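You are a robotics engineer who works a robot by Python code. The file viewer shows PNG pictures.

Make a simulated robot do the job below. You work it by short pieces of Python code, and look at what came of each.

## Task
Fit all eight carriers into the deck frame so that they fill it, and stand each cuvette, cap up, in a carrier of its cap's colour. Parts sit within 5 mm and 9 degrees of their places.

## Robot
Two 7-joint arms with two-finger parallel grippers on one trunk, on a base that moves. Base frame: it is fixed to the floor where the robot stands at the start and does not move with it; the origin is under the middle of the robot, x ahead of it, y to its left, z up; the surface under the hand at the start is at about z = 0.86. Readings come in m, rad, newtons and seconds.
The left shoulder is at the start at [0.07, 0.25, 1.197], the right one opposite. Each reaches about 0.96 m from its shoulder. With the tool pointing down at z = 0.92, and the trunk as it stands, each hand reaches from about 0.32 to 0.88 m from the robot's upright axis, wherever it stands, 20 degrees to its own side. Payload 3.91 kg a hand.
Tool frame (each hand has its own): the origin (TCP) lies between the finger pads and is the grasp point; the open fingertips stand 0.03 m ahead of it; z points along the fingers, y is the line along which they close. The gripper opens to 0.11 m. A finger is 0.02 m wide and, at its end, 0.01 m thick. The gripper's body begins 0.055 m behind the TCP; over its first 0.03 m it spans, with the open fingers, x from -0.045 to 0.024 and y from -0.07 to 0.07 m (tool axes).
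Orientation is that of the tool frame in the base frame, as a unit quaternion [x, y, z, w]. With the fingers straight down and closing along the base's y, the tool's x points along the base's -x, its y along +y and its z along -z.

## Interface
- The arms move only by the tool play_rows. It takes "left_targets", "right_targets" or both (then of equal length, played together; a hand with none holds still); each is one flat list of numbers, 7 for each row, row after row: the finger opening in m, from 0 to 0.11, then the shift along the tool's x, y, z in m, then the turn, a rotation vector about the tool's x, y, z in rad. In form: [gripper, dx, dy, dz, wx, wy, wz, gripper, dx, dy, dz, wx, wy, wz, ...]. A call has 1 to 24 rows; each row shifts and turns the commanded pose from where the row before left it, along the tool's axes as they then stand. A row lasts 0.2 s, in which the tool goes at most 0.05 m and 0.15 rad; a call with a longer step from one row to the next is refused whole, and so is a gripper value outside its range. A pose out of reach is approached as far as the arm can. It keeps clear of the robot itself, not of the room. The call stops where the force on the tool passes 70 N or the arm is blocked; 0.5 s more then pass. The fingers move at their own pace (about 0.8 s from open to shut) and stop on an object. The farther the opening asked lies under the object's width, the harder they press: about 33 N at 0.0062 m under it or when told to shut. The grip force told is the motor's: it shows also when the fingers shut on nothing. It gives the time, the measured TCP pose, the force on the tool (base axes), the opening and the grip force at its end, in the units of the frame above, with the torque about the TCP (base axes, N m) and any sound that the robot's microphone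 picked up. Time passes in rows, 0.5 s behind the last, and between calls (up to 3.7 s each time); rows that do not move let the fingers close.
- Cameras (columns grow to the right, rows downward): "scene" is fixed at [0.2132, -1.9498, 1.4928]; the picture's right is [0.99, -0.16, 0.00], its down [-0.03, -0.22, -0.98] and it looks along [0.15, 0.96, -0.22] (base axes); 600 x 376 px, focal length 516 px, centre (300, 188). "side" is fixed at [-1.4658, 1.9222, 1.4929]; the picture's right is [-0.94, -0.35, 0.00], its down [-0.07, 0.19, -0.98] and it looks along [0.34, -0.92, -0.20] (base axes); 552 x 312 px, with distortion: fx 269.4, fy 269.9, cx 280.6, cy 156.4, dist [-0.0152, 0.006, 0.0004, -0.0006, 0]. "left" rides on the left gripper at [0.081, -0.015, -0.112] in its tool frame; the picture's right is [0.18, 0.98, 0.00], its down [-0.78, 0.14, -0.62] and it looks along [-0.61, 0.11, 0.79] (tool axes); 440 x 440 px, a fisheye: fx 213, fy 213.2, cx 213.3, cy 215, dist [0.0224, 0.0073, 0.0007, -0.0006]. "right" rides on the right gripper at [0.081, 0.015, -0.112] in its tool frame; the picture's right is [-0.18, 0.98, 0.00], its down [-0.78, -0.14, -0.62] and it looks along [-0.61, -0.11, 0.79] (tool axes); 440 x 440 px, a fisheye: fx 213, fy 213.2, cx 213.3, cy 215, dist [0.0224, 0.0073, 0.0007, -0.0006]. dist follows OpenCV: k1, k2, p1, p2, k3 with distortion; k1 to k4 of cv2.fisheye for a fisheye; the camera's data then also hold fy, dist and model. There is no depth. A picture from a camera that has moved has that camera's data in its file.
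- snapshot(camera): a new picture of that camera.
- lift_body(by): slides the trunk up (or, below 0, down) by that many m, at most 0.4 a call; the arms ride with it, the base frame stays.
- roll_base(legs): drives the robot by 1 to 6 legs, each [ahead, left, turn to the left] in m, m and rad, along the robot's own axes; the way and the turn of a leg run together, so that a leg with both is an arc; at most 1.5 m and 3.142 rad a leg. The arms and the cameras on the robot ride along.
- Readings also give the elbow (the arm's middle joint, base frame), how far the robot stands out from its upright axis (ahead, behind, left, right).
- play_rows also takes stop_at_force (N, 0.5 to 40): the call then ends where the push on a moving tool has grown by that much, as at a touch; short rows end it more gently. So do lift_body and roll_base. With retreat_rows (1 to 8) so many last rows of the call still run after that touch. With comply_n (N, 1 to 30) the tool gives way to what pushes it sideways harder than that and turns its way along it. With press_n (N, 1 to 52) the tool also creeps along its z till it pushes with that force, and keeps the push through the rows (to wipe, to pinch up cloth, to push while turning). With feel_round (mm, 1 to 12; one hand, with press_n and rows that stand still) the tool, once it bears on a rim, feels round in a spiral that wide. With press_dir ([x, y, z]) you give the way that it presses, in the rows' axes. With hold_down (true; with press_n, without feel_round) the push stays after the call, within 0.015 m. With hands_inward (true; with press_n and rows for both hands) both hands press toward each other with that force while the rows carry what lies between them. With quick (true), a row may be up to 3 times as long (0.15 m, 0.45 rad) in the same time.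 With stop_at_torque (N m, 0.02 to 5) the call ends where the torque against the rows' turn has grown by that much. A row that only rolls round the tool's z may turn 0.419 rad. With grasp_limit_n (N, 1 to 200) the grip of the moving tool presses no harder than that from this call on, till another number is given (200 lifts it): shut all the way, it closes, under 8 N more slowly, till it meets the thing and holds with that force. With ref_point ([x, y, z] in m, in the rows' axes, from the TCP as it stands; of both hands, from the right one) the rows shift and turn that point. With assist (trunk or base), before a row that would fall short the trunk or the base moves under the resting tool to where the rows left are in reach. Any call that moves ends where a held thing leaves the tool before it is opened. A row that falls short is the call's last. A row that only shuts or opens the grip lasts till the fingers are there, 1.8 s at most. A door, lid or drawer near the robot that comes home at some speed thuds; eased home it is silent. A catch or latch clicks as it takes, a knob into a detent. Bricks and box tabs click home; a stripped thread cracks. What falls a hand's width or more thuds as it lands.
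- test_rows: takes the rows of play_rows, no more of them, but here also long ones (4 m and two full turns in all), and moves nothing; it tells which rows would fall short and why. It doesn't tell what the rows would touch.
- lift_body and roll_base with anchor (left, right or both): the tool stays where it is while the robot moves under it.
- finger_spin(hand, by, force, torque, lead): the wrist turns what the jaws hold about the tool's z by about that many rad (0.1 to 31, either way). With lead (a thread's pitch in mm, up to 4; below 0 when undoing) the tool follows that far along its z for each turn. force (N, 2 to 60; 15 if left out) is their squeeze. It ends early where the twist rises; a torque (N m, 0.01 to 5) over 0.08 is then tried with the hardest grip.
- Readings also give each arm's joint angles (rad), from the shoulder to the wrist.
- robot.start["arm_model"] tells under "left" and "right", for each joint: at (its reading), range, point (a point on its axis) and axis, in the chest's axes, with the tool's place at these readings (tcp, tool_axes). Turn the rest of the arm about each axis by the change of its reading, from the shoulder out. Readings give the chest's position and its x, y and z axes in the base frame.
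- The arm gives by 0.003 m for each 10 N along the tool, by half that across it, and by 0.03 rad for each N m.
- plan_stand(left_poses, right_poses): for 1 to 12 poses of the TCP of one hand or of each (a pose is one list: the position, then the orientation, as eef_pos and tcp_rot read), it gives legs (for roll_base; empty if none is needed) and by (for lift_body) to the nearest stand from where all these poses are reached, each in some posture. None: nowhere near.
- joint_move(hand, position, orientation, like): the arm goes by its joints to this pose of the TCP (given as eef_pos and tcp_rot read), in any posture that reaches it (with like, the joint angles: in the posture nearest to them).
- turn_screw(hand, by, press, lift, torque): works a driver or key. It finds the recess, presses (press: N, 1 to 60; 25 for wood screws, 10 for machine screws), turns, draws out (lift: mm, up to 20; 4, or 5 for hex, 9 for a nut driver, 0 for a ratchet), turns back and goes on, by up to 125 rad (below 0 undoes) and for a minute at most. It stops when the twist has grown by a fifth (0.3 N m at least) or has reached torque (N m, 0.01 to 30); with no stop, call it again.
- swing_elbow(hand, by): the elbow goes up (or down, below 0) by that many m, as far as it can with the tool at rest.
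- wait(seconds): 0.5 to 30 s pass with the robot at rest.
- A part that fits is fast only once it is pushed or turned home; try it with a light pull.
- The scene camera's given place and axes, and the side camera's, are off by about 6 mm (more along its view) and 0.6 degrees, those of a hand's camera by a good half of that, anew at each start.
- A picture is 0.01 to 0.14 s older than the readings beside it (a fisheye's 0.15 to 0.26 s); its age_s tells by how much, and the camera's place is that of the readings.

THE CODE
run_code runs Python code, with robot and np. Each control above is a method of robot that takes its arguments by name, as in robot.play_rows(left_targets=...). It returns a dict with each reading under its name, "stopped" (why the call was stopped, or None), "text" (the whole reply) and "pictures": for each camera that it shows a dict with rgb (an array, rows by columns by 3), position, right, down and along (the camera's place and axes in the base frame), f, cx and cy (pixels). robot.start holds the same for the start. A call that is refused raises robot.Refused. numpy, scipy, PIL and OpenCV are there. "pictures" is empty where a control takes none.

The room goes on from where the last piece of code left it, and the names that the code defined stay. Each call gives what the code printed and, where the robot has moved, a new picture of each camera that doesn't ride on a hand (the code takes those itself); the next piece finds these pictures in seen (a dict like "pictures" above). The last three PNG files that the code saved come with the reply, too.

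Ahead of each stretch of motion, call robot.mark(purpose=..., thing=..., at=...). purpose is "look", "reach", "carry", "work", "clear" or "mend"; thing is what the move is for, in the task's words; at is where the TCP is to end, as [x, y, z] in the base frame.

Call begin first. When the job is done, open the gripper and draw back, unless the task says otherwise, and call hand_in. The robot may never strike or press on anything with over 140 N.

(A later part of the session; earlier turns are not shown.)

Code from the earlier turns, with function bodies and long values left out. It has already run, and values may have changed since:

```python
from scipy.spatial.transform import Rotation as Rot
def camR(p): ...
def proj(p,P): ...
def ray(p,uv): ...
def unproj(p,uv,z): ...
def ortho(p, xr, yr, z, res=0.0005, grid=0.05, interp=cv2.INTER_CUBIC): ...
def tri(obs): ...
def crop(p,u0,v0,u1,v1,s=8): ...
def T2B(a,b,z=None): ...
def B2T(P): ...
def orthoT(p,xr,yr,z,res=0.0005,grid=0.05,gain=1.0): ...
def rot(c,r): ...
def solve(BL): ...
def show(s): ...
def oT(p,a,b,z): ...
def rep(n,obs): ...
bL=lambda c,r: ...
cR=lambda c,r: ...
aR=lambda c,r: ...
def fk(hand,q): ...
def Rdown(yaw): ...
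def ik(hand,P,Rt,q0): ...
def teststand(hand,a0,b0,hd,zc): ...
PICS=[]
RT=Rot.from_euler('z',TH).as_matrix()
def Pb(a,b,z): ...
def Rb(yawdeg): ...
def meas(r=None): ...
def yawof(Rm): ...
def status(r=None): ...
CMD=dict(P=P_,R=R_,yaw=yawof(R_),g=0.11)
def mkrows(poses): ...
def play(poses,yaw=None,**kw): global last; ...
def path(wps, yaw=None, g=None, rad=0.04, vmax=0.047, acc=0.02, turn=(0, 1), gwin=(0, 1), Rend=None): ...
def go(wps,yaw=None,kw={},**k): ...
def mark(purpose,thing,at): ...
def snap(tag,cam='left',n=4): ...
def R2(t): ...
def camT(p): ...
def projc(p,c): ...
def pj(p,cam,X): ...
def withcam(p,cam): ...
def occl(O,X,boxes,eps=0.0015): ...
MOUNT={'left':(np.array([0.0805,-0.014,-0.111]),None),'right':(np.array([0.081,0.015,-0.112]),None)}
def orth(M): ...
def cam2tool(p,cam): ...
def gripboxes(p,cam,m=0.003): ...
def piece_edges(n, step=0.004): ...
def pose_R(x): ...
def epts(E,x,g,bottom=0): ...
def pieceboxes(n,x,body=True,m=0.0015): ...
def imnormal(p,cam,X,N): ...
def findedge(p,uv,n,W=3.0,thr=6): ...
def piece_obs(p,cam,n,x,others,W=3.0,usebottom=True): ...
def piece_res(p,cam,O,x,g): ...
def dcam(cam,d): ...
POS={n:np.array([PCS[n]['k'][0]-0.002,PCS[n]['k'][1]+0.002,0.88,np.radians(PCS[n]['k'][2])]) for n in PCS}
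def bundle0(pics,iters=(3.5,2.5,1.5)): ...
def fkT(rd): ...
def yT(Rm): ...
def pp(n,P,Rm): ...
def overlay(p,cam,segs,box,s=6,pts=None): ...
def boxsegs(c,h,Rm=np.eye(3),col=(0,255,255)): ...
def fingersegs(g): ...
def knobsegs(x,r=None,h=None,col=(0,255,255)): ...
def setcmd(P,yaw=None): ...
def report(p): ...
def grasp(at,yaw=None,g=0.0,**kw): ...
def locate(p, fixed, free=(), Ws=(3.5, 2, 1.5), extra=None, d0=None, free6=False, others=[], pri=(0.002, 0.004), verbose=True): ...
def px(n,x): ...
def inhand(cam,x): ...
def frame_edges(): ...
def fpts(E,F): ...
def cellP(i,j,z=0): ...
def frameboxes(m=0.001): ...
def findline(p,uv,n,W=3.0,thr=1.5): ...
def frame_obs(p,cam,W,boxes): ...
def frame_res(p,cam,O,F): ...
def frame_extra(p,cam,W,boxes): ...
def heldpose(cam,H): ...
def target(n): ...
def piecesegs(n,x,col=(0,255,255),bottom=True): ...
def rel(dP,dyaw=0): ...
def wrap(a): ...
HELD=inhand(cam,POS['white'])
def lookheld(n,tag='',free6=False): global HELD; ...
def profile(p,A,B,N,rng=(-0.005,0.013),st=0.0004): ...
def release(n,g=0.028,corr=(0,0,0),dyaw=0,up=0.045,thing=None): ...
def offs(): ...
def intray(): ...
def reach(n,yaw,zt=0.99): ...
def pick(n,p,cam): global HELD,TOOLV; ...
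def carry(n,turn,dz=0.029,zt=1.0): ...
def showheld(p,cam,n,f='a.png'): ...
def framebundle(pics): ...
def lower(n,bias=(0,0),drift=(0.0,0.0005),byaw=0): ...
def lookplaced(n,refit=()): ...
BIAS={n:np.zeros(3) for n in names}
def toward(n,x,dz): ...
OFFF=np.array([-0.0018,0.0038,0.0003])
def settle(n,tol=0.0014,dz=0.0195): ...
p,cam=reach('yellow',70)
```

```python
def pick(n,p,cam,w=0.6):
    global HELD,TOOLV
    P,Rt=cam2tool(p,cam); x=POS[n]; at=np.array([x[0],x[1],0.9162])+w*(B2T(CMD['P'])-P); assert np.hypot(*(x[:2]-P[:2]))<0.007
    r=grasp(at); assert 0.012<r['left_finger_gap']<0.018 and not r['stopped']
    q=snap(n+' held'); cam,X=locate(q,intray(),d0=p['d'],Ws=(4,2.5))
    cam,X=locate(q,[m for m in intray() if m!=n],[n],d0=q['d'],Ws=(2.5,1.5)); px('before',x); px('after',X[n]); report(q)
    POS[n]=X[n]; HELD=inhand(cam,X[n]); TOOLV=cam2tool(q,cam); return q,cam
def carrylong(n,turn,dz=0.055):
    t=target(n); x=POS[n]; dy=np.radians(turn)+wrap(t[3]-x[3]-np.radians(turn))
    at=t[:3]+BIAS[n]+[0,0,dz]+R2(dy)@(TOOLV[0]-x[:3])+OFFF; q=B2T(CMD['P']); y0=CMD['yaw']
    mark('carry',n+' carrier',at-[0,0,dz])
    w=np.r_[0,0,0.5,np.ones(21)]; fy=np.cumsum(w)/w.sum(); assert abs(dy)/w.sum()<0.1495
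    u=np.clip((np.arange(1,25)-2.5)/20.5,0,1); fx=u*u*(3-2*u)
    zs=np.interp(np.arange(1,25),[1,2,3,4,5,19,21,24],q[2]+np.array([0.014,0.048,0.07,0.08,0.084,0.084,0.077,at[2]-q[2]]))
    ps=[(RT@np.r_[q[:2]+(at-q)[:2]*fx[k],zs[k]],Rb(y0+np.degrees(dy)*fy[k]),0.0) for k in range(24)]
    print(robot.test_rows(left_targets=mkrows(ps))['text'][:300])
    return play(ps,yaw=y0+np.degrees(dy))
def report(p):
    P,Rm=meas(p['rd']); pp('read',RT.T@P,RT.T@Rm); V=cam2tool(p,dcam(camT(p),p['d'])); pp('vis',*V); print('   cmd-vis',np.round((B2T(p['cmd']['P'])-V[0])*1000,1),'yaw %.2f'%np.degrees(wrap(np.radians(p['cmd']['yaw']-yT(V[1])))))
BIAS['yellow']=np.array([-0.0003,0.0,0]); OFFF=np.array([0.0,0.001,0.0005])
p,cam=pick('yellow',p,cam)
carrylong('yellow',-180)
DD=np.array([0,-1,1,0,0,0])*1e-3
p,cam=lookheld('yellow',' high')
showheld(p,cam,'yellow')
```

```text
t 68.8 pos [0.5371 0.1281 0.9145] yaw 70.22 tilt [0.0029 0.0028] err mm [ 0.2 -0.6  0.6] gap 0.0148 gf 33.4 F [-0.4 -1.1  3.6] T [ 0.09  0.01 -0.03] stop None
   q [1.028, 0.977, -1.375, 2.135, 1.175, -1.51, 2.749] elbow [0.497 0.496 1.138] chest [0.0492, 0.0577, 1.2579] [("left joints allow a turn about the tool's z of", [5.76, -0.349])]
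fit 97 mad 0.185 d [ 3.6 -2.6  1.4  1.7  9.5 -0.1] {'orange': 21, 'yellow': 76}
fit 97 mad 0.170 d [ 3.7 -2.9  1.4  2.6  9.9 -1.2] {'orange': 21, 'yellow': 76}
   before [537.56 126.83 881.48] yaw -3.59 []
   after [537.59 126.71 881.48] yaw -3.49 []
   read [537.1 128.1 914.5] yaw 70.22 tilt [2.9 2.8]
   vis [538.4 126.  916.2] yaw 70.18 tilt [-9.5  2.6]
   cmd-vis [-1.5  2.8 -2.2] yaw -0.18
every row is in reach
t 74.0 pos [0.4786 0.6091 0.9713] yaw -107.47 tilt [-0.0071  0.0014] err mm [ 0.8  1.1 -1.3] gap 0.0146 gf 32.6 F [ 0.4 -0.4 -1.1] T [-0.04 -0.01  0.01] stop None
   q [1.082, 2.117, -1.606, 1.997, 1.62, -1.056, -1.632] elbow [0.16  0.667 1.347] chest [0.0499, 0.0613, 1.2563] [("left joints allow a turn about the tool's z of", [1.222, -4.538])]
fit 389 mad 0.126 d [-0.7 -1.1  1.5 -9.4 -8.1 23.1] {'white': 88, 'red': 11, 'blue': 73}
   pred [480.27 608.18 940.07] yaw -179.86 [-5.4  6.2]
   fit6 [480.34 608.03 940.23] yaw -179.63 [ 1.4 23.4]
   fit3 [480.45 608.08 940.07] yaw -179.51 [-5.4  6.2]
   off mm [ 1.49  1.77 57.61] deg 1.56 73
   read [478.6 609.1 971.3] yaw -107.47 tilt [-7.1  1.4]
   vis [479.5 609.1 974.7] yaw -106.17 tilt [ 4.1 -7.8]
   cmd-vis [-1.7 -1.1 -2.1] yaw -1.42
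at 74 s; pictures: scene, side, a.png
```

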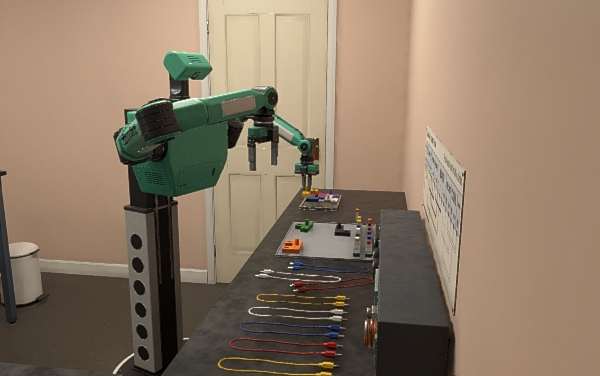

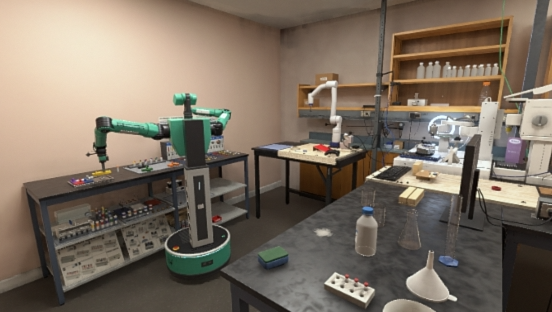

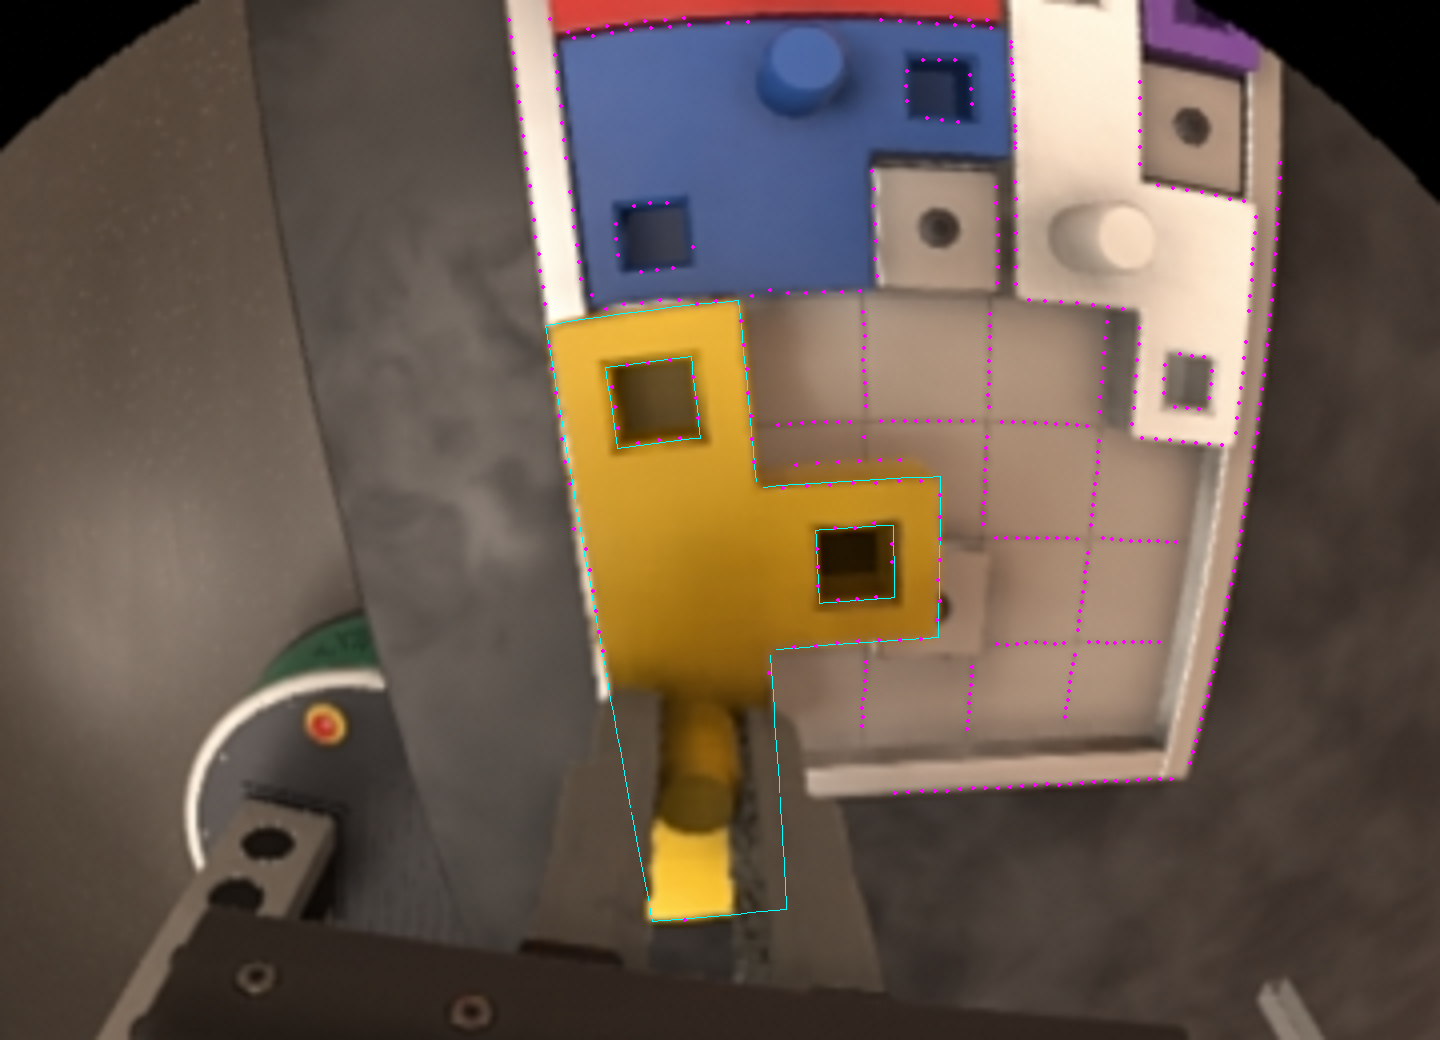

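```python
DD=np.array([0,-1,1,-6,-6,0])*1e-3
p,cam=lookheld('yellow',' high')
```

```text
fit 397 mad 0.127 d [-0.8 -1.   1.4 -9.6 -8.6 23.1] {'white': 88, 'red': 11, 'blue': 81}
   pred [480.24 608.19 940.03] yaw -179.86 [-5.7  5.6]
   fit6 [480.36 608.03 940.24] yaw -179.63 [-0.  23.7]
   fit3 [480.47 608.07 940.03] yaw -179.53 [-5.7  5.6]
   off mm [ 1.51  1.76 57.57] deg 1.55 74
   read [478.6 609.1 971.3] yaw -107.47 tilt [-7.1  1.4]
   vis [479.6 609.1 974.8] yaw -106.16 tilt [ 3.7 -7.9]
   cmd-vis [-1.8 -1.1 -2.1] yaw -1.42
at 74 s; pictures: none, as the robot has not moved
```

```python
last=robot.wait(seconds=0.5); status()
p,cam=lookheld('yellow',' high')
```

```text
t 74.5 pos [0.4784 0.609  0.9715] yaw -107.32 tilt [-0.0071  0.0014] err mm [ 0.6  0.9 -1.1] gap 0.0146 gf 33.0 F [-0.5  0.5 -0.3] T [-0.    0.01  0.02] stop None
   q [1.082, 2.117, -1.606, 1.997, 1.62, -1.058, -1.628] elbow [0.16  0.667 1.347] chest [0.0498, 0.0613, 1.2563] [('left_mean force', [0.13, -0.03, -0.78]), ('right_mean force', [-0.09, -0.07, 0.64])]
fit 385 mad 0.126 d [ 1.5 -2.   0.6 -7.4 -7.7 -0.2] {'white': 88, 'red': 7, 'blue': 72}
   pred [480.39 607.72 939.21] yaw 178.95 [-2.9  6.9]
   fit6 [480.28 607.49 937.17] yaw 178.88 [ 10.8 -20.5]
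   fit3 [480.58 607.72 939.21] yaw 178.95 [-2.9  6.9]
   off mm [ 1.62  1.41 56.75] deg 0.02 74
   read [478.4 609.  971.5] yaw -107.32 tilt [-7.1  1.4]
   vis [480.  608.6 974.2] yaw -107.38 tilt [ 0.7 -5.4]
   cmd-vis [-2.2 -0.5 -1.5] yaw -0.21
at 75 s; pictures: scene, side
```

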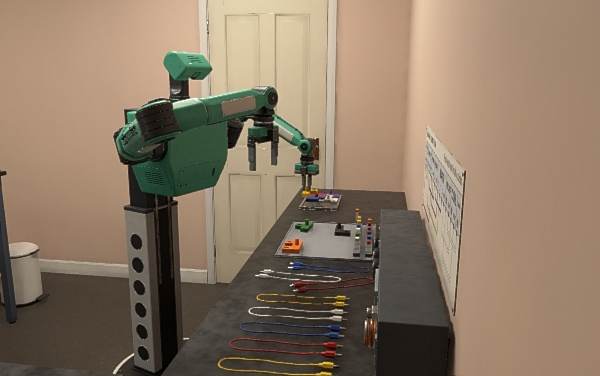

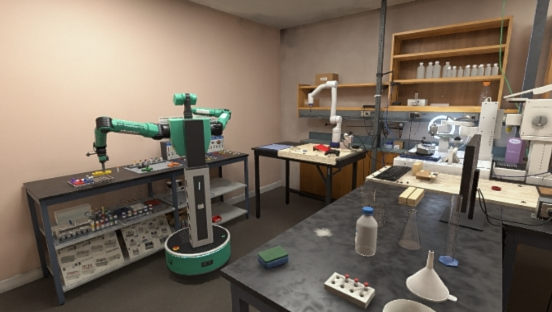

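```python
def go(wps,yaw=None,kw={},still=1,**k):
    global last
    ps=path(wps,yaw=yaw,**k); print('rows',len(ps)); assert len(ps)<=24
    if len(ps)+still<=24: return play(ps+[ps[-1]]*still,yaw=yaw,**kw)
    r=play(ps,yaw=yaw,**kw); last=robot.wait(seconds=0.5); return r
DD=np.array([1,-2,0.6,-7,-7,0])*1e-3
at,yw=toward('yellow',POS['yellow'],0.020); go([at],yaw=yw,acc=0.006)
p,cam=lookheld('yellow',' low2')
e=POS['yellow'][:2]-target('yellow')[:2]-BIAS['yellow'][:2]
if np.abs(e).max()<0.0014 and abs(wrap(POS['yellow'][3]-target('yellow')[3]))<0.01: p,cam=lower('yellow',drift=(0,0))
showheld(p,cam,'yellow')
```

```text
rows 5
t 76.1 pos [0.4762 0.6065 0.9335] yaw -107.32 tilt [0.0014 0.0014] err mm [ 0.3 -0.2 -2.4] gap 0.0146 gf 33.2 F [-0.7 -0.  -1.3] T [-0.02  0.03  0.04] stop None
   q [1.091, 2.072, -1.707, 1.977, 1.564, -0.967, -1.599] elbow [0.175 0.668 1.336] chest [0.0491, 0.06, 1.2559] [("left joints allow a turn about the tool's z of", [1.396, -4.538])]
fit 357 mad 0.124 d [ 0.3  0.5  1.5 -5.2 -9.5  3.2] {'white': 67, 'blue': 58}
   pred [477.81 606.4  901.6 ] yaw 179.04 [-2.9 -2.7]
   fit6 [477.98 606.19 901.36] yaw 179.25 [-7.3 -2.1]
   fit3 [477.94 606.28 901.6 ] yaw 179.20 [-2.9 -2.7]
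   off mm [-1.02 -0.03 19.14] deg 0.28 72
   read [476.2 606.5 933.5] yaw -107.32 tilt [1.4 1.4]
   vis [476.9 607.2 936.3] yaw -107.28 tilt [12.  -5.1]
   cmd-vis [-1.  -0.6 -0.4] yaw -0.32
t 77.8 pos [0.4754 0.6088 0.9157] yaw -107.88 tilt [ 0.0028 -0.    ] err mm [-1.2  2.2 -1.1] gap 0.0146 gf 32.9 F [2.3 2.  3. ] T [-0.07 -0.02  0.05] stop None
   q [1.082, 2.044, -1.744, 1.957, 1.553, -0.92, -1.599] elbow [0.182 0.671 1.332] chest [0.049, 0.0597, 1.256] [("left joints allow a turn about the tool's z of", [1.396, -4.538])]
fit 325 mad 0.139 d [ 1.9 -2.1 -0.8 -4.6 -8.   2.9] {'white': 57, 'blue': 53}
   pred [478.59 606.39 883.59] yaw 178.64 [-3.7 -1.4]
   fit6 [478.42 606.43 884.82] yaw 178.79 [17.3 26. ]
   fit3 [478.71 606.16 883.59] yaw 178.91 [-3.7 -1.4]
   off mm [-0.26 -0.15  1.13] deg -0.02 74
   read [475.4 608.8 915.7] yaw -107.88 tilt [ 2.8 -0. ]
   vis [477.7 607.2 918.3] yaw -107.68 tilt [11.  -5.8]
   cmd-vis [-1.1 -0.6 -1.4] yaw -0.20
at 78 s; pictures: scene, side, a.png
```

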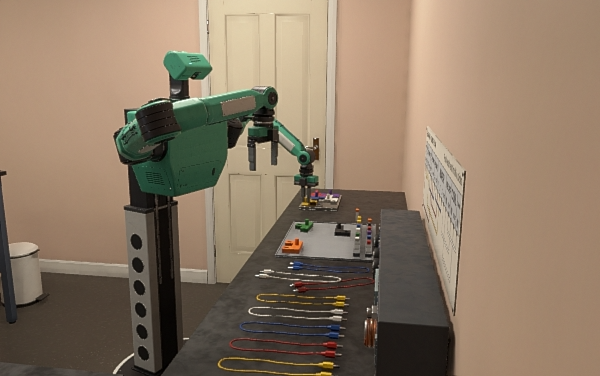

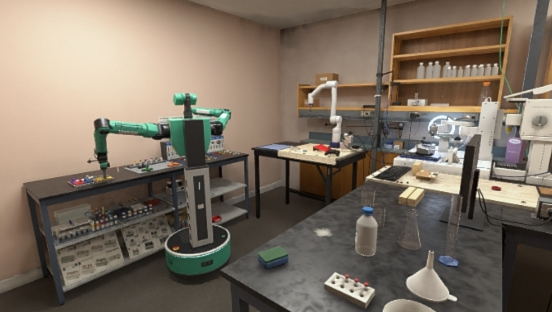

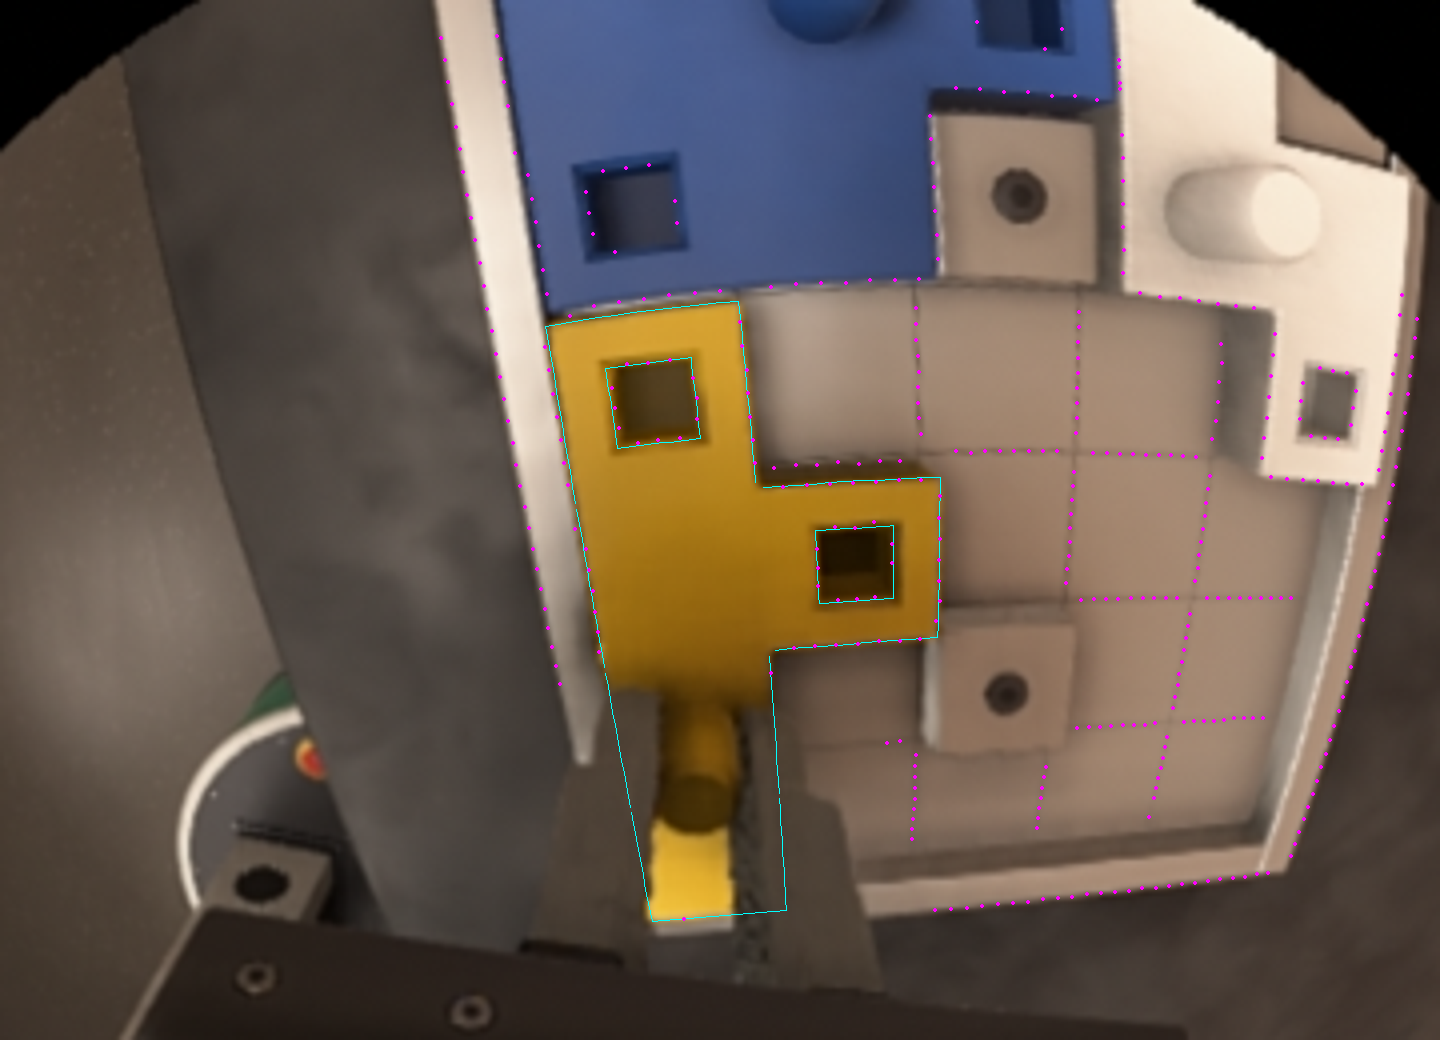

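```python
def release(n,g=0.028,corr=(0,0,0),dyaw=0,up=0.045,thing=None):
    at,yw=rel(corr,dyaw); mark('clear',thing or n+' carrier',at+[0,0,up]); ps=[]
    g0=CMD['g']; P=RT@at; Rm=R2(np.radians(dyaw))@CMD['R']
    if np.any(np.array(corr)!=0) or dyaw: ps.append((P,Rm,g0))
    ps.append((P,Rm,g))
    for f in (0.15,0.55,0.92,1.0): ps.append((P+[0,0,up*f],Rm,g))
    return play(ps,yaw=yw)
release('yellow')
p,cam=lookplaced('yellow',['white','blue']); report(p); showheld(p,cam,'yellow')
DT=np.array([0,1,0.7,-4,-1,0])*1e-3
p,cam=reach('black',-178)
PB180=p
crop(p,0,0,440,300,3).save('b.png')
```

```text
t 79.8 pos [0.4765 0.6091 0.9598] yaw -107.83 tilt [-0.0014 -0.0014] err mm [-0.1  2.4 -2. ] gap 0.0278 gf 0.2 F [ 0.5  0.6 -0.1] T [0.01 0.   0.  ] stop None
   q [1.079, 2.108, -1.635, 1.993, 1.607, -1.021, -1.634] elbow [0.161 0.67  1.345] chest [0.0489, 0.0599, 1.2559] [("left joints allow a turn about the tool's z of", [1.222, -4.538])]
fit 461 mad 0.115 d [-0.3 -2.7 -3.5 -4.8 -7.7  1.2] {'yellow': 92, 'white': 82, 'blue': 55}
    white off [ 0.14 -0.17  0.8 ] deg 0.00
    purple off [-0.48 -0.1   0.8 ] deg 0.82
    red off [-0.77  0.97  0.8 ] deg -0.12
    blue off [-0.49  0.73  0.8 ] deg -0.38
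    yellow off [-0.79 -0.03  0.8 ] deg 0.10
   read [476.5 609.1 959.8] yaw -107.83 tilt [-1.4 -1.4]
   vis [477.2 607.4 959.2] yaw -107.79 tilt [ 7.4 -5.7]
   cmd-vis [-0.6 -0.8  2.6] yaw -0.10
rows 13
t 82.7 pos [0.6653 0.2105 0.9477] yaw -177.90 tilt [0. 0.] err mm [ 1.3  3.1 -2.3] gap 0.0337 gf 0.0 F [-0.  -0.6 -0.3] T [-0.01 -0.01 -0.01] stop None
   q [1.161, 1.105, -1.361, 1.852, 1.349, -1.468, -1.981] elbow [0.483 0.535 1.182] chest [0.0494, 0.0586, 1.2562] [("left joints allow a turn about the tool's z of", [1.047, -5.061])]
fit 79 mad 0.198 d [ 2.4 -1.1  1.4 -6.  -0.3  1.6] {'black': 79}
   read [665.3 210.5 947.7] yaw -177.90 tilt [0. 0.]
   vis [668.  208.  950.8] yaw -177.72 tilt [ 1.2 -6.5]
   cmd-vis [-4.  -0.7 -0.8] yaw -0.28
  knob [664.  207.4]
at 83 s; pictures: scene, side, a.png, b.png
```

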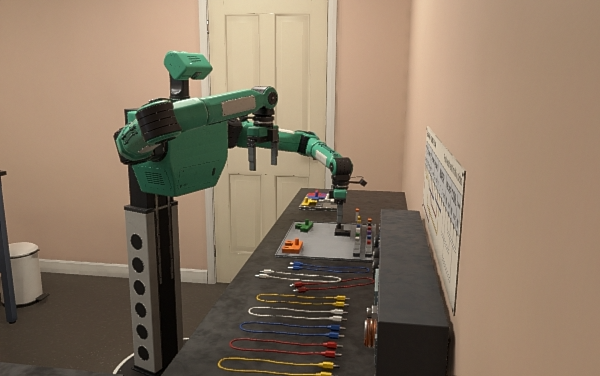

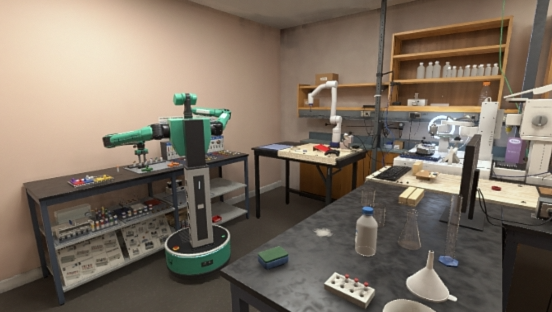

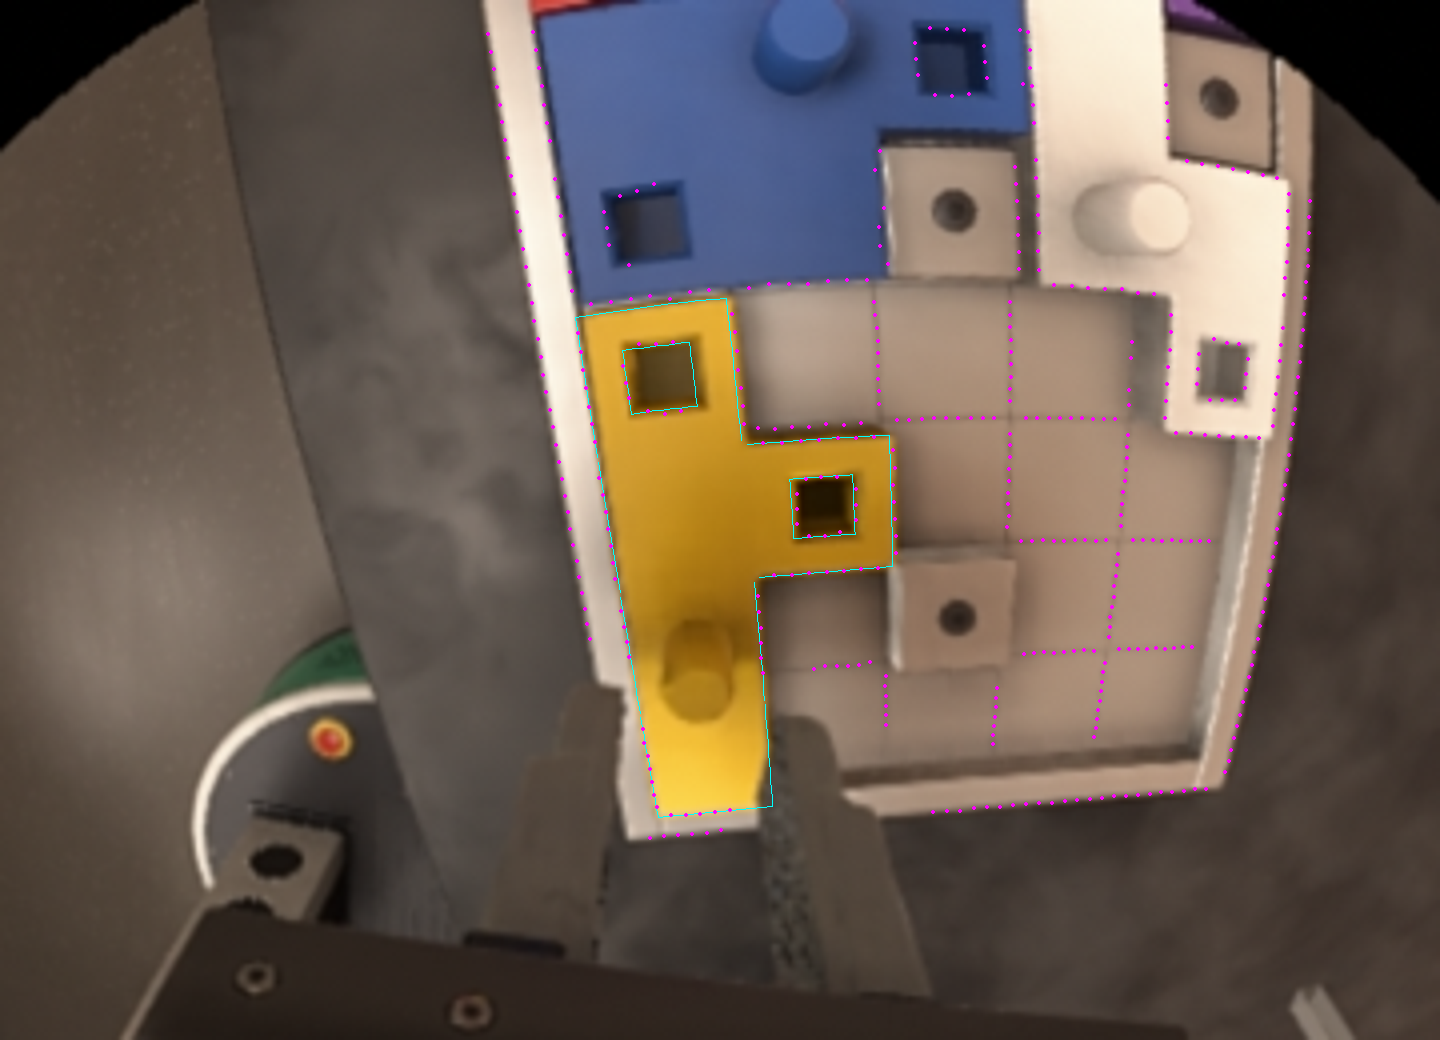

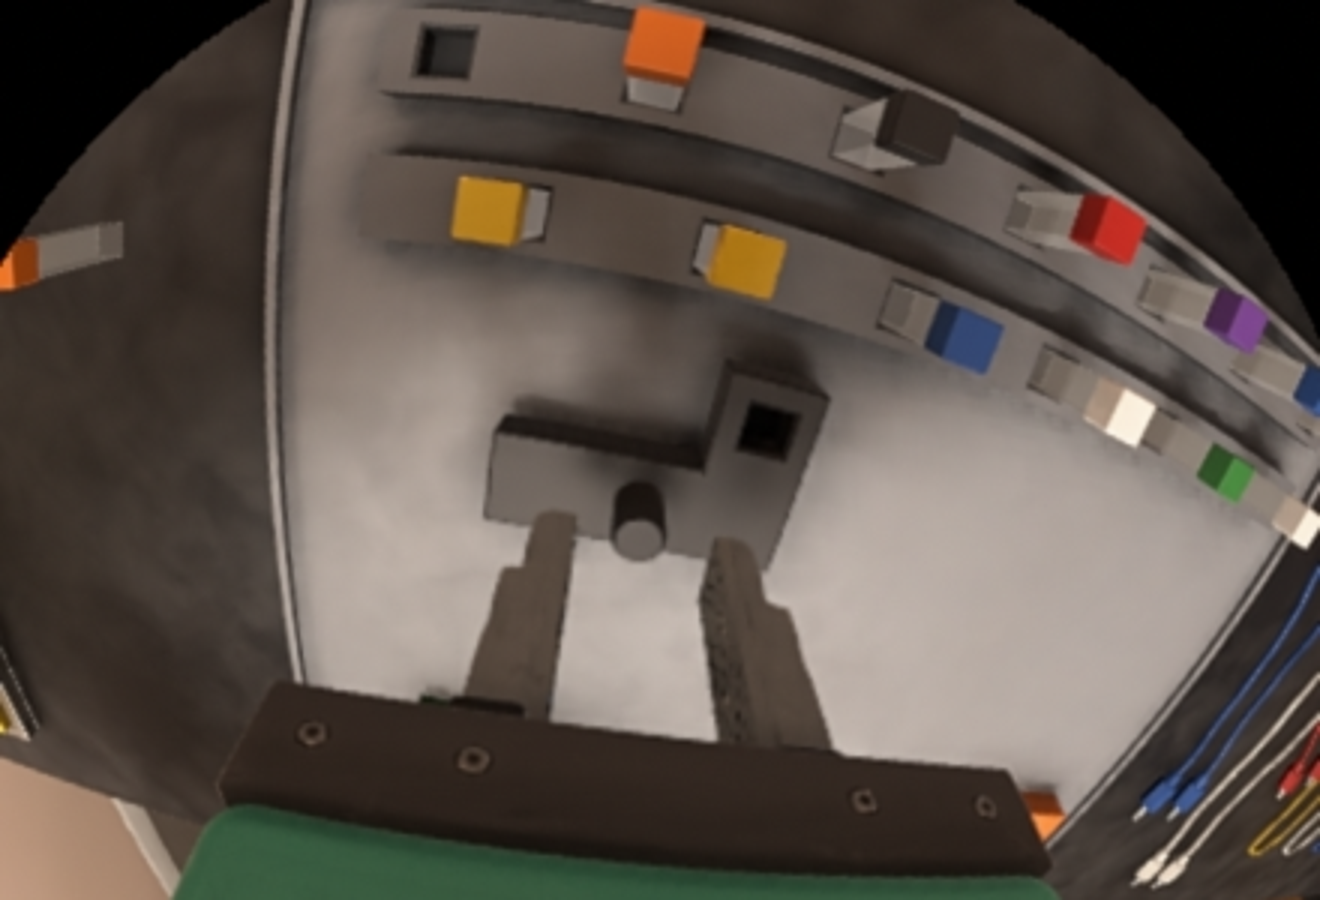

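```python
Q=Rot.from_rotvec([0.007,-0.002,0]).as_matrix(); t_,Rm_=MOUNT['left']; MOUNT0=MOUNT['left']
MOUNT['left']=(Q.T@(t_+np.array([0.0018,-0.00075,0])),Q.T@Rm_)
SH=np.array([0.0018,0.0007,0]); setcmd(B2T(CMD['P'])+SH)
for q in PICS:
    if 'cmd' in q: q['cmd']['P']=q['cmd']['P']+RT@SH
for q in PICS:
    if 'cmd' in q and 'd' in q:
        V=cam2tool(q,dcam(camT(q),q['d'])); print(q['tag'].ljust(18),np.round((B2T(q['cmd']['P'])-V[0])*1000,1),'%.2f'%np.degrees(wrap(np.radians(q['cmd']['yaw']-yT(V[1])))),np.round(V[1][:2,2]*1000,1))
BIAS['black']=np.array([0.0003,-0.0002,0]); OFFF=np.array([0.0,0.002,0.0])
p,cam=pick('black',p,cam); PB180b=p
carrylong('black',180); last=robot.wait(seconds=0.5)
DD=np.array([0.2,-4.0,0.8,4,-0.8,1])*1e-3
p,cam=lookheld('black',' high')
showheld(p,cam,'black')
```

```text
white hover        [ 2.3  1.9 -1.8] -0.06 [-0.2 -5.3]
white pre          [-0.6 -0.  -1. ] -0.10 [-3.7 -3.5]
white held         [ 2.   0.7 -0.3] -0.07 [-0.7 -3.4]
white over frame   [0.2 0.5 1.8] -0.17 [-4.1 -7.5]
white low          [-0.4  2.9  1.8] -0.28 [ 5.  -5.4]
white low again    [-0.4  2.9  1.8] -0.28 [ 4.9 -5.4]
white low2         [-0.5  3.1  0.5] -0.27 [ 4.6 -6.2]
white down         [ 0.2  3.7 -1.3] 0.05 [ 4.7 -2.7]
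white placed       [-0.7  3.3  1.9] -0.20 [ 1.8 -6.6]
purple pre         [ 0.4 -0.4  1.2] -0.02 [-3.8 -4.6]
purple held        [0.2 0.2 1. ] 0.01 [-4.  -3.2]
purple low         [-0.1  1.5  1. ] -0.06 [-11.2   0.5]
purple low         [0.1 1.6 0.9] -0.05 [-9.2  0.6]
purple low2        [0.3 1.9 1.3] -0.04 [-11.7  -1.3]
purple down        [0.6 3.1 0.3] -0.10 [-11.1  -4.1]
purple placed      [0.6 2.5 1.4] -0.19 [-10.8  -4.4]
red pre            [ 0.3  0.1 -1.6] -0.38 [-5.4 -3.3]
red held           [ 0.   1.1 -2. ] 0.05 [-0.3 -2. ]
red low            [1.2 2.8 0.2] -0.02 [-5.1 -6.3]
red low2           [-0.2  3.   0.5] -0.15 [-5.8 -4.8]
red down           [-0.   2.3 -0.7] -0.31 [-5.5 -4.5]
red placed         [0.8 2.7 0.5] -0.28 [-3.1 -1.8]
blue pre           [-0.7  0.5  0.4] 0.02 [-1.4 -1.3]
blue held          [ 0.2  0.3 -0.2] -0.01 [1.7 1.5]
blue low           [-0.7  0.8  0.2] -0.12 [-5.6 -0.5]
blue low2          [-0.1  2.9  0.2] -0.18 [-6.   1.7]
blue down          [-0.6  2.3 -0.8] -0.33 [-0.5 -3.7]
blue placed        [-1.4  1.8  0.7] -0.30 [-4.5 -2.5]
yellow pre         [ 0.8  2.  -3.8] -0.35 [-2.7 -1.9]
yellow held        [ 0.4  1.5 -2.2] -0.18 [-2.2  2.1]
yellow high        [-0.2  1.6 -2.1] -1.41 [-3.1 -7.7]
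yellow high        [-0.2  1.6 -2.1] -1.42 [-3.6 -7.9]
yellow high        [-0.5  2.1 -1.5] -0.20 [-6.5 -5.2]
yellow low2        [ 0.6  2.  -0.4] -0.32 [ 4.7 -4.9]
yellow down        [ 0.5  2.1 -1.4] -0.20 [ 3.7 -5.6]
yellow placed      [1.  1.9 2.6] -0.10 [ 0.1 -5.4]
black pre          [-0.4  0.8 -0.8] -0.28 [-1.1  0.4]
t 84.2 pos [0.6637 0.2093 0.914 ] yaw -177.79 tilt [-0.002  -0.0003] err mm [-0.   1.4 -1.7] gap 0.0145 gf 33.4 F [-0.1  0.8  0.5] T [-0.02 -0.02 -0.02] stop None
   q [1.108, 1.091, -1.379, 1.827, 1.309, -1.41, -1.984] elbow [0.485 0.53  1.169] chest [0.0494, 0.0584, 1.2562] [("left joints allow a turn about the tool's z of", [1.047, -5.061])]
fit 68 mad 0.246 d [  2.6  -1.5   0.  -11.4   0.2  -1.8] {'black': 68}
fit 61 mad 0.166 d [  2.6  -1.5  -0.2 -13.6   2.   -1.8] {'black': 61}
   before [664.   207.36 881.48] yaw -0.19 []
   after [663.82 207.01 881.48] yaw -0.04 []
   read [663.7 209.3 914. ] yaw -177.79 tilt [-2.  -0.3]
   vis [663.  207.3 915.9] yaw -177.98 tilt [-5.5 -8.5]
   cmd-vis [ 0.8  0.5 -0.2] yaw -0.02
every row is in reach
t 89.5 pos [0.6065 0.607  0.9682] yaw 1.06 tilt [ 0.0043 -0.0013] err mm [-1.6  1.6 -3.6] gap 0.0145 gf 32.7 F [-0.3 -0.4 -1.4] T [ 0.03 -0.01  0.03] stop None
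   q [1.059, 1.829, -1.452, 1.695, 1.656, -1.176, 0.257] elbow [0.264 0.665 1.3  ] chest [0.0502, 0.0601, 1.2568] [("left joints allow a turn about the tool's z of", [3.142, -2.618])]
fit 631 mad 0.225 d [-0.8 -5.   0.2  6.2 -1.1  3.1] {'white': 62, 'purple': 76, 'red': 77, 'blue': 95, 'yellow': 76}
   pred [606.89 602.9  936.49] yaw 178.84 [-11.3   1.7]
   fit6 [607.68 602.87 935.42] yaw 178.97 [14.  -0.7]
   fit3 [607.24 602.81 936.49] yaw 178.35 [-11.3   1.7]
   off mm [ 0.3  -1.1  54.03] deg -0.57 62
   read [606.5 607.  968.1] yaw 0.82 tilt [ 0.6 -4. ]
   vis [607.8 603.  970.9] yaw 0.91 tilt [ 4.3 -3.2]
   cmd-vis [0.3 2.4 0.9] yaw 0.06
at 90 s; pictures: scene, side, a.png
```

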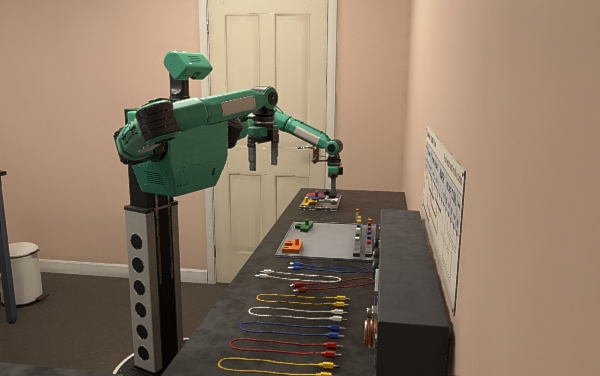

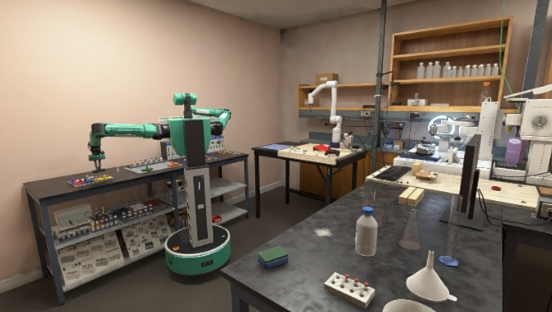

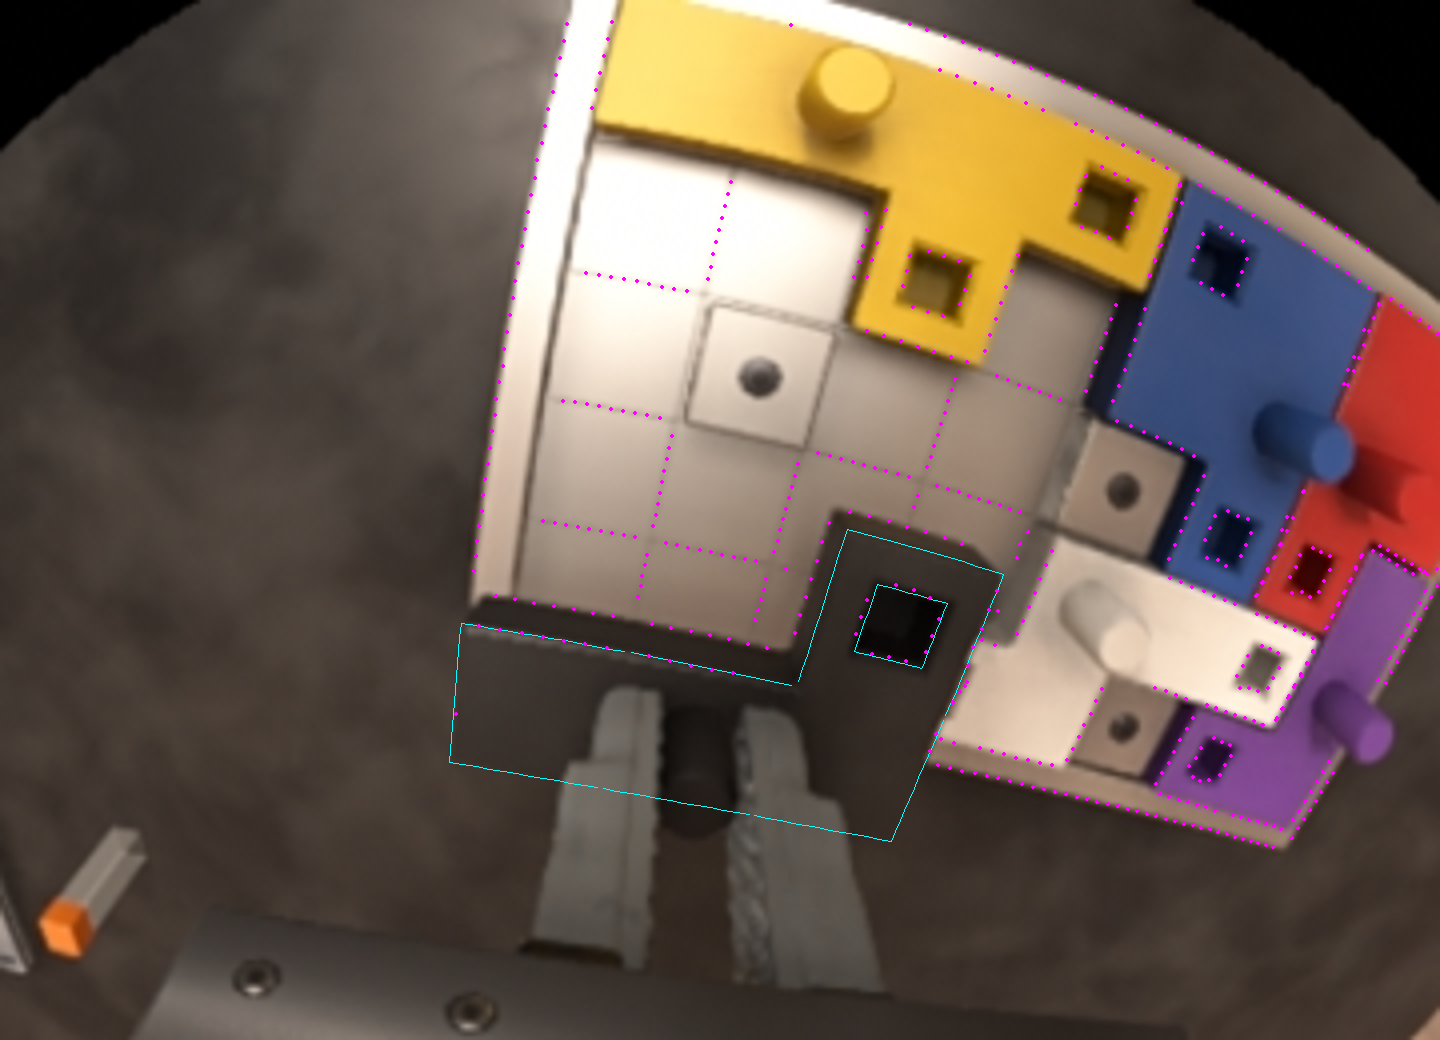

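```python
def levelheld(cam,p,x,zo=0.0347):
    P,Rt=cam2tool(p,cam); loc=Rt.T@(x[:3]-P); print('in tool',np.round(loc*1000,2)); loc[2]=zo
    ang=x[3]-np.radians(yT(Rt)); Rp=Rt@np.diag([-1.,1,-1])@R2(ang)
    return cam[1].T@(P+Rt@loc-cam[0]),cam[1].T@Rp
x=POS['black'].copy(); x[3]=np.radians(178.7)
HELD=levelheld(cam,p,x)
p,cam=lookheld('black',' high')
at,yw=toward('black',POS['black'],0.020); go([at],yaw=yw,acc=0.006)
p,cam=lookheld('black',' low2')
q=dict(p); q['rgb']=(255*(p['rgb']/255)**0.6).astype(np.uint8); showheld(q,cam,'black')
```

```text
in tool [ 0.66 -0.04 34.45]
fit 633 mad 0.221 d [-0.7 -5.   0.1  6.4 -0.8  3.2] {'white': 62, 'purple': 76, 'red': 77, 'blue': 95, 'yellow': 78}
   pred [607.31 602.8  936.11] yaw 178.70 [-2.7 -3.7]
   fit6 [607.71 602.82 935.39] yaw 179.07 [19.2  0.3]
   fit3 [607.38 602.92 936.11] yaw 178.60 [-2.7 -3.7]
   off mm [ 0.44 -0.99 53.65] deg -0.32 62
   read [606.5 607.  968.1] yaw 0.82 tilt [ 0.6 -4. ]
   vis [607.8 603.  970.9] yaw 0.91 tilt [ 4.3 -3. ]
   cmd-vis [0.3 2.4 0.9] yaw 0.06
rows 5
t 91.5 pos [0.6075 0.6081 0.9354] yaw 1.29 tilt [-0.0013 -0.0043] err mm [-0.5  1.9 -2.8] gap 0.0145 gf 33.0 F [-0.8  0.3 -1. ] T [-0.01  0.01  0.  ] stop None
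   q [1.026, 1.794, -1.501, 1.66, 1.658, -1.098, 0.255] elbow [0.28  0.661 1.295] chest [0.0502, 0.0599, 1.2568] [("left joints allow a turn about the tool's z of", [3.142, -2.618])]
fit 566 mad 0.291 d [ 0.2 -6.  -0.3  6.8 -3.8  1.7] {'white': 92, 'purple': 69, 'red': 51, 'blue': 77, 'yellow': 117}
   pred [607.96 603.6  902.09] yaw 179.16 [-4.2 -5.4]
   fit6 [608.33 603.68 901.4 ] yaw 179.12 [-0.2  3.2]
   fit3 [608.04 603.69 902.09] yaw 179.04 [-4.2 -5.4]
   off mm [ 1.1  -0.22 19.63] deg 0.12 74
   read [607.5 608.1 935.4] yaw 1.29 tilt [-1.3 -4.3]
   vis [608.2 603.9 937.1] yaw 1.37 tilt [ 7.7 -5.3]
   cmd-vis [-0.3  2.3  1.1] yaw -0.07
at 92 s; pictures: scene, side, a.png
```

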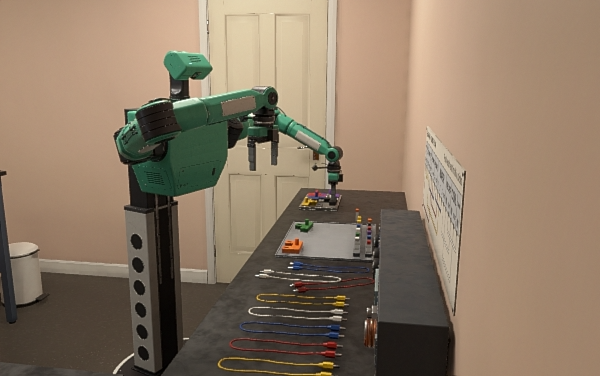

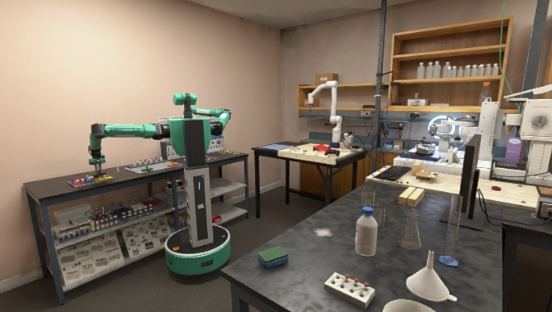

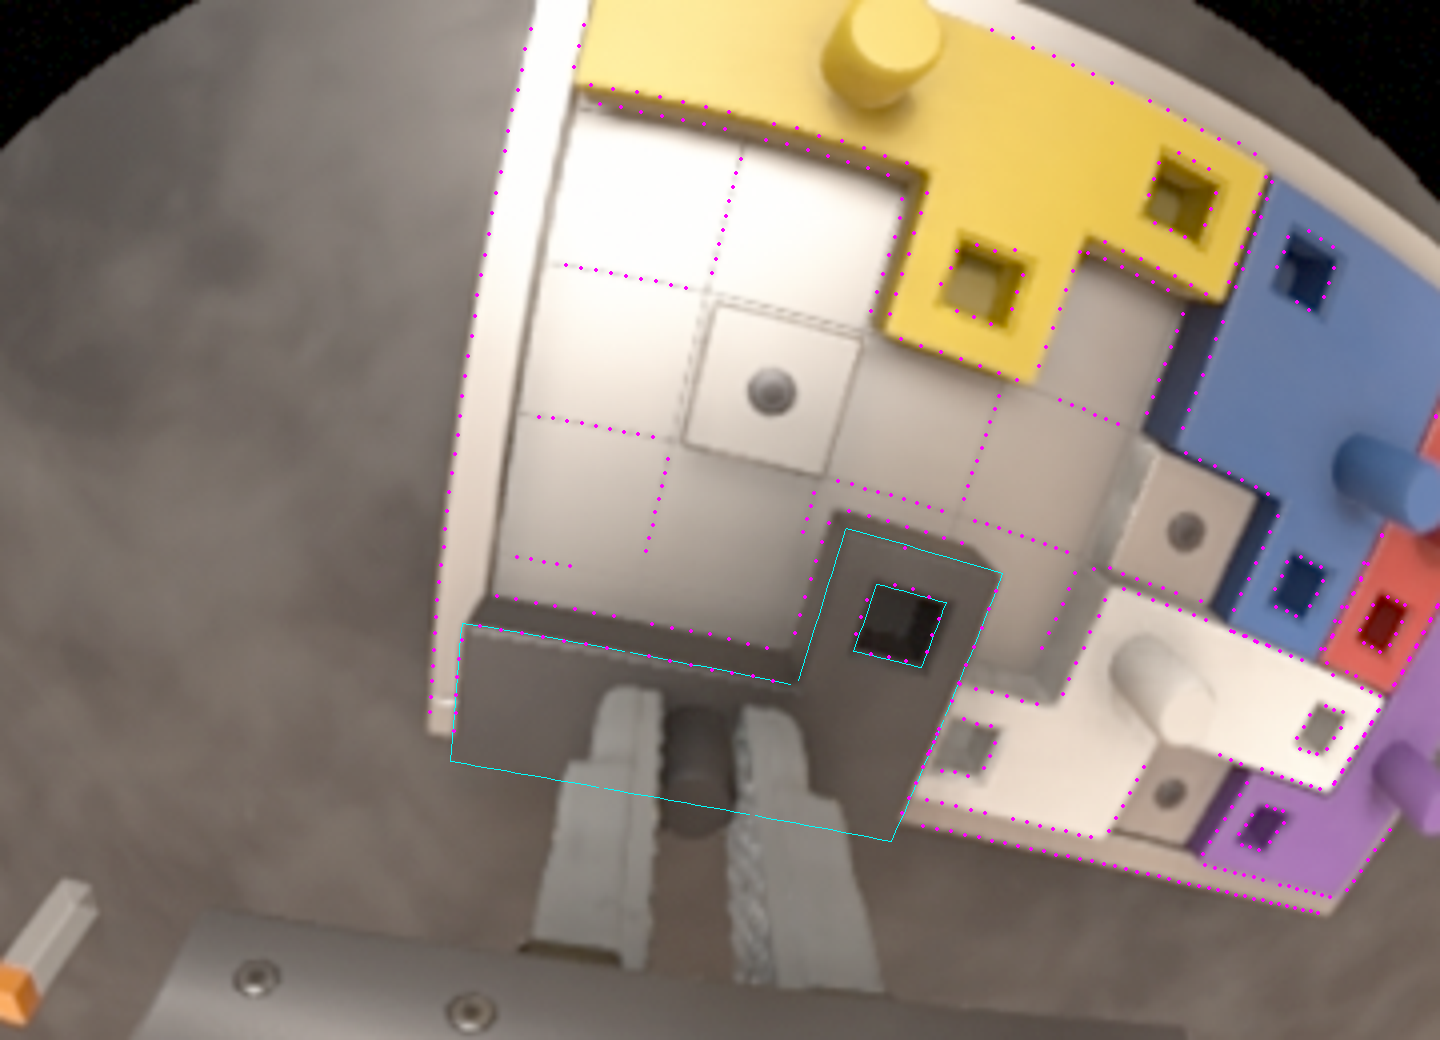

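```python
p,cam=lower('black',drift=(0,0),bias=(-0.0003,0))
showheld(p,cam,'black')
```

```text
t 93.3 pos [0.6051 0.6072 0.916 ] yaw 1.40 tilt [-0.0013 -0.0043] err mm [-1.7  1.  -2.6] gap 0.0145 gf 33.8 F [ 0.4 -0.2 -0.7] T [ 0.01 -0.03  0.01] stop None
   q [1.007, 1.775, -1.529, 1.646, 1.656, -1.049, 0.258] elbow [0.284 0.665 1.292] chest [0.0502, 0.0599, 1.2568] [("left joints allow a turn about the tool's z of", [3.142, -2.618])]
fit 532 mad 0.226 d [-0.2 -5.   1.7  4.2 -3.  -1.9] {'white': 120, 'purple': 71, 'red': 44, 'blue': 63, 'yellow': 97}
   pred [606.59 603.32 884.89] yaw 179.08 [-5.8 -5.3]
   fit6 [606.82 603.08 884.78] yaw 179.79 [34.4 -6.9]
   fit3 [606.69 603.44 884.89] yaw 179.01 [-5.8 -5.3]
   off mm [-0.26 -0.47  2.43] deg 0.08 88
   read [605.1 607.2 916. ] yaw 1.40 tilt [-1.3 -4.3]
   vis [607.  603.6 919.7] yaw 1.28 tilt [ 6.1 -6.4]
   cmd-vis [-0.1  2.6 -1.1] yaw -0.10
at 93 s; pictures: scene, side, a.png
```

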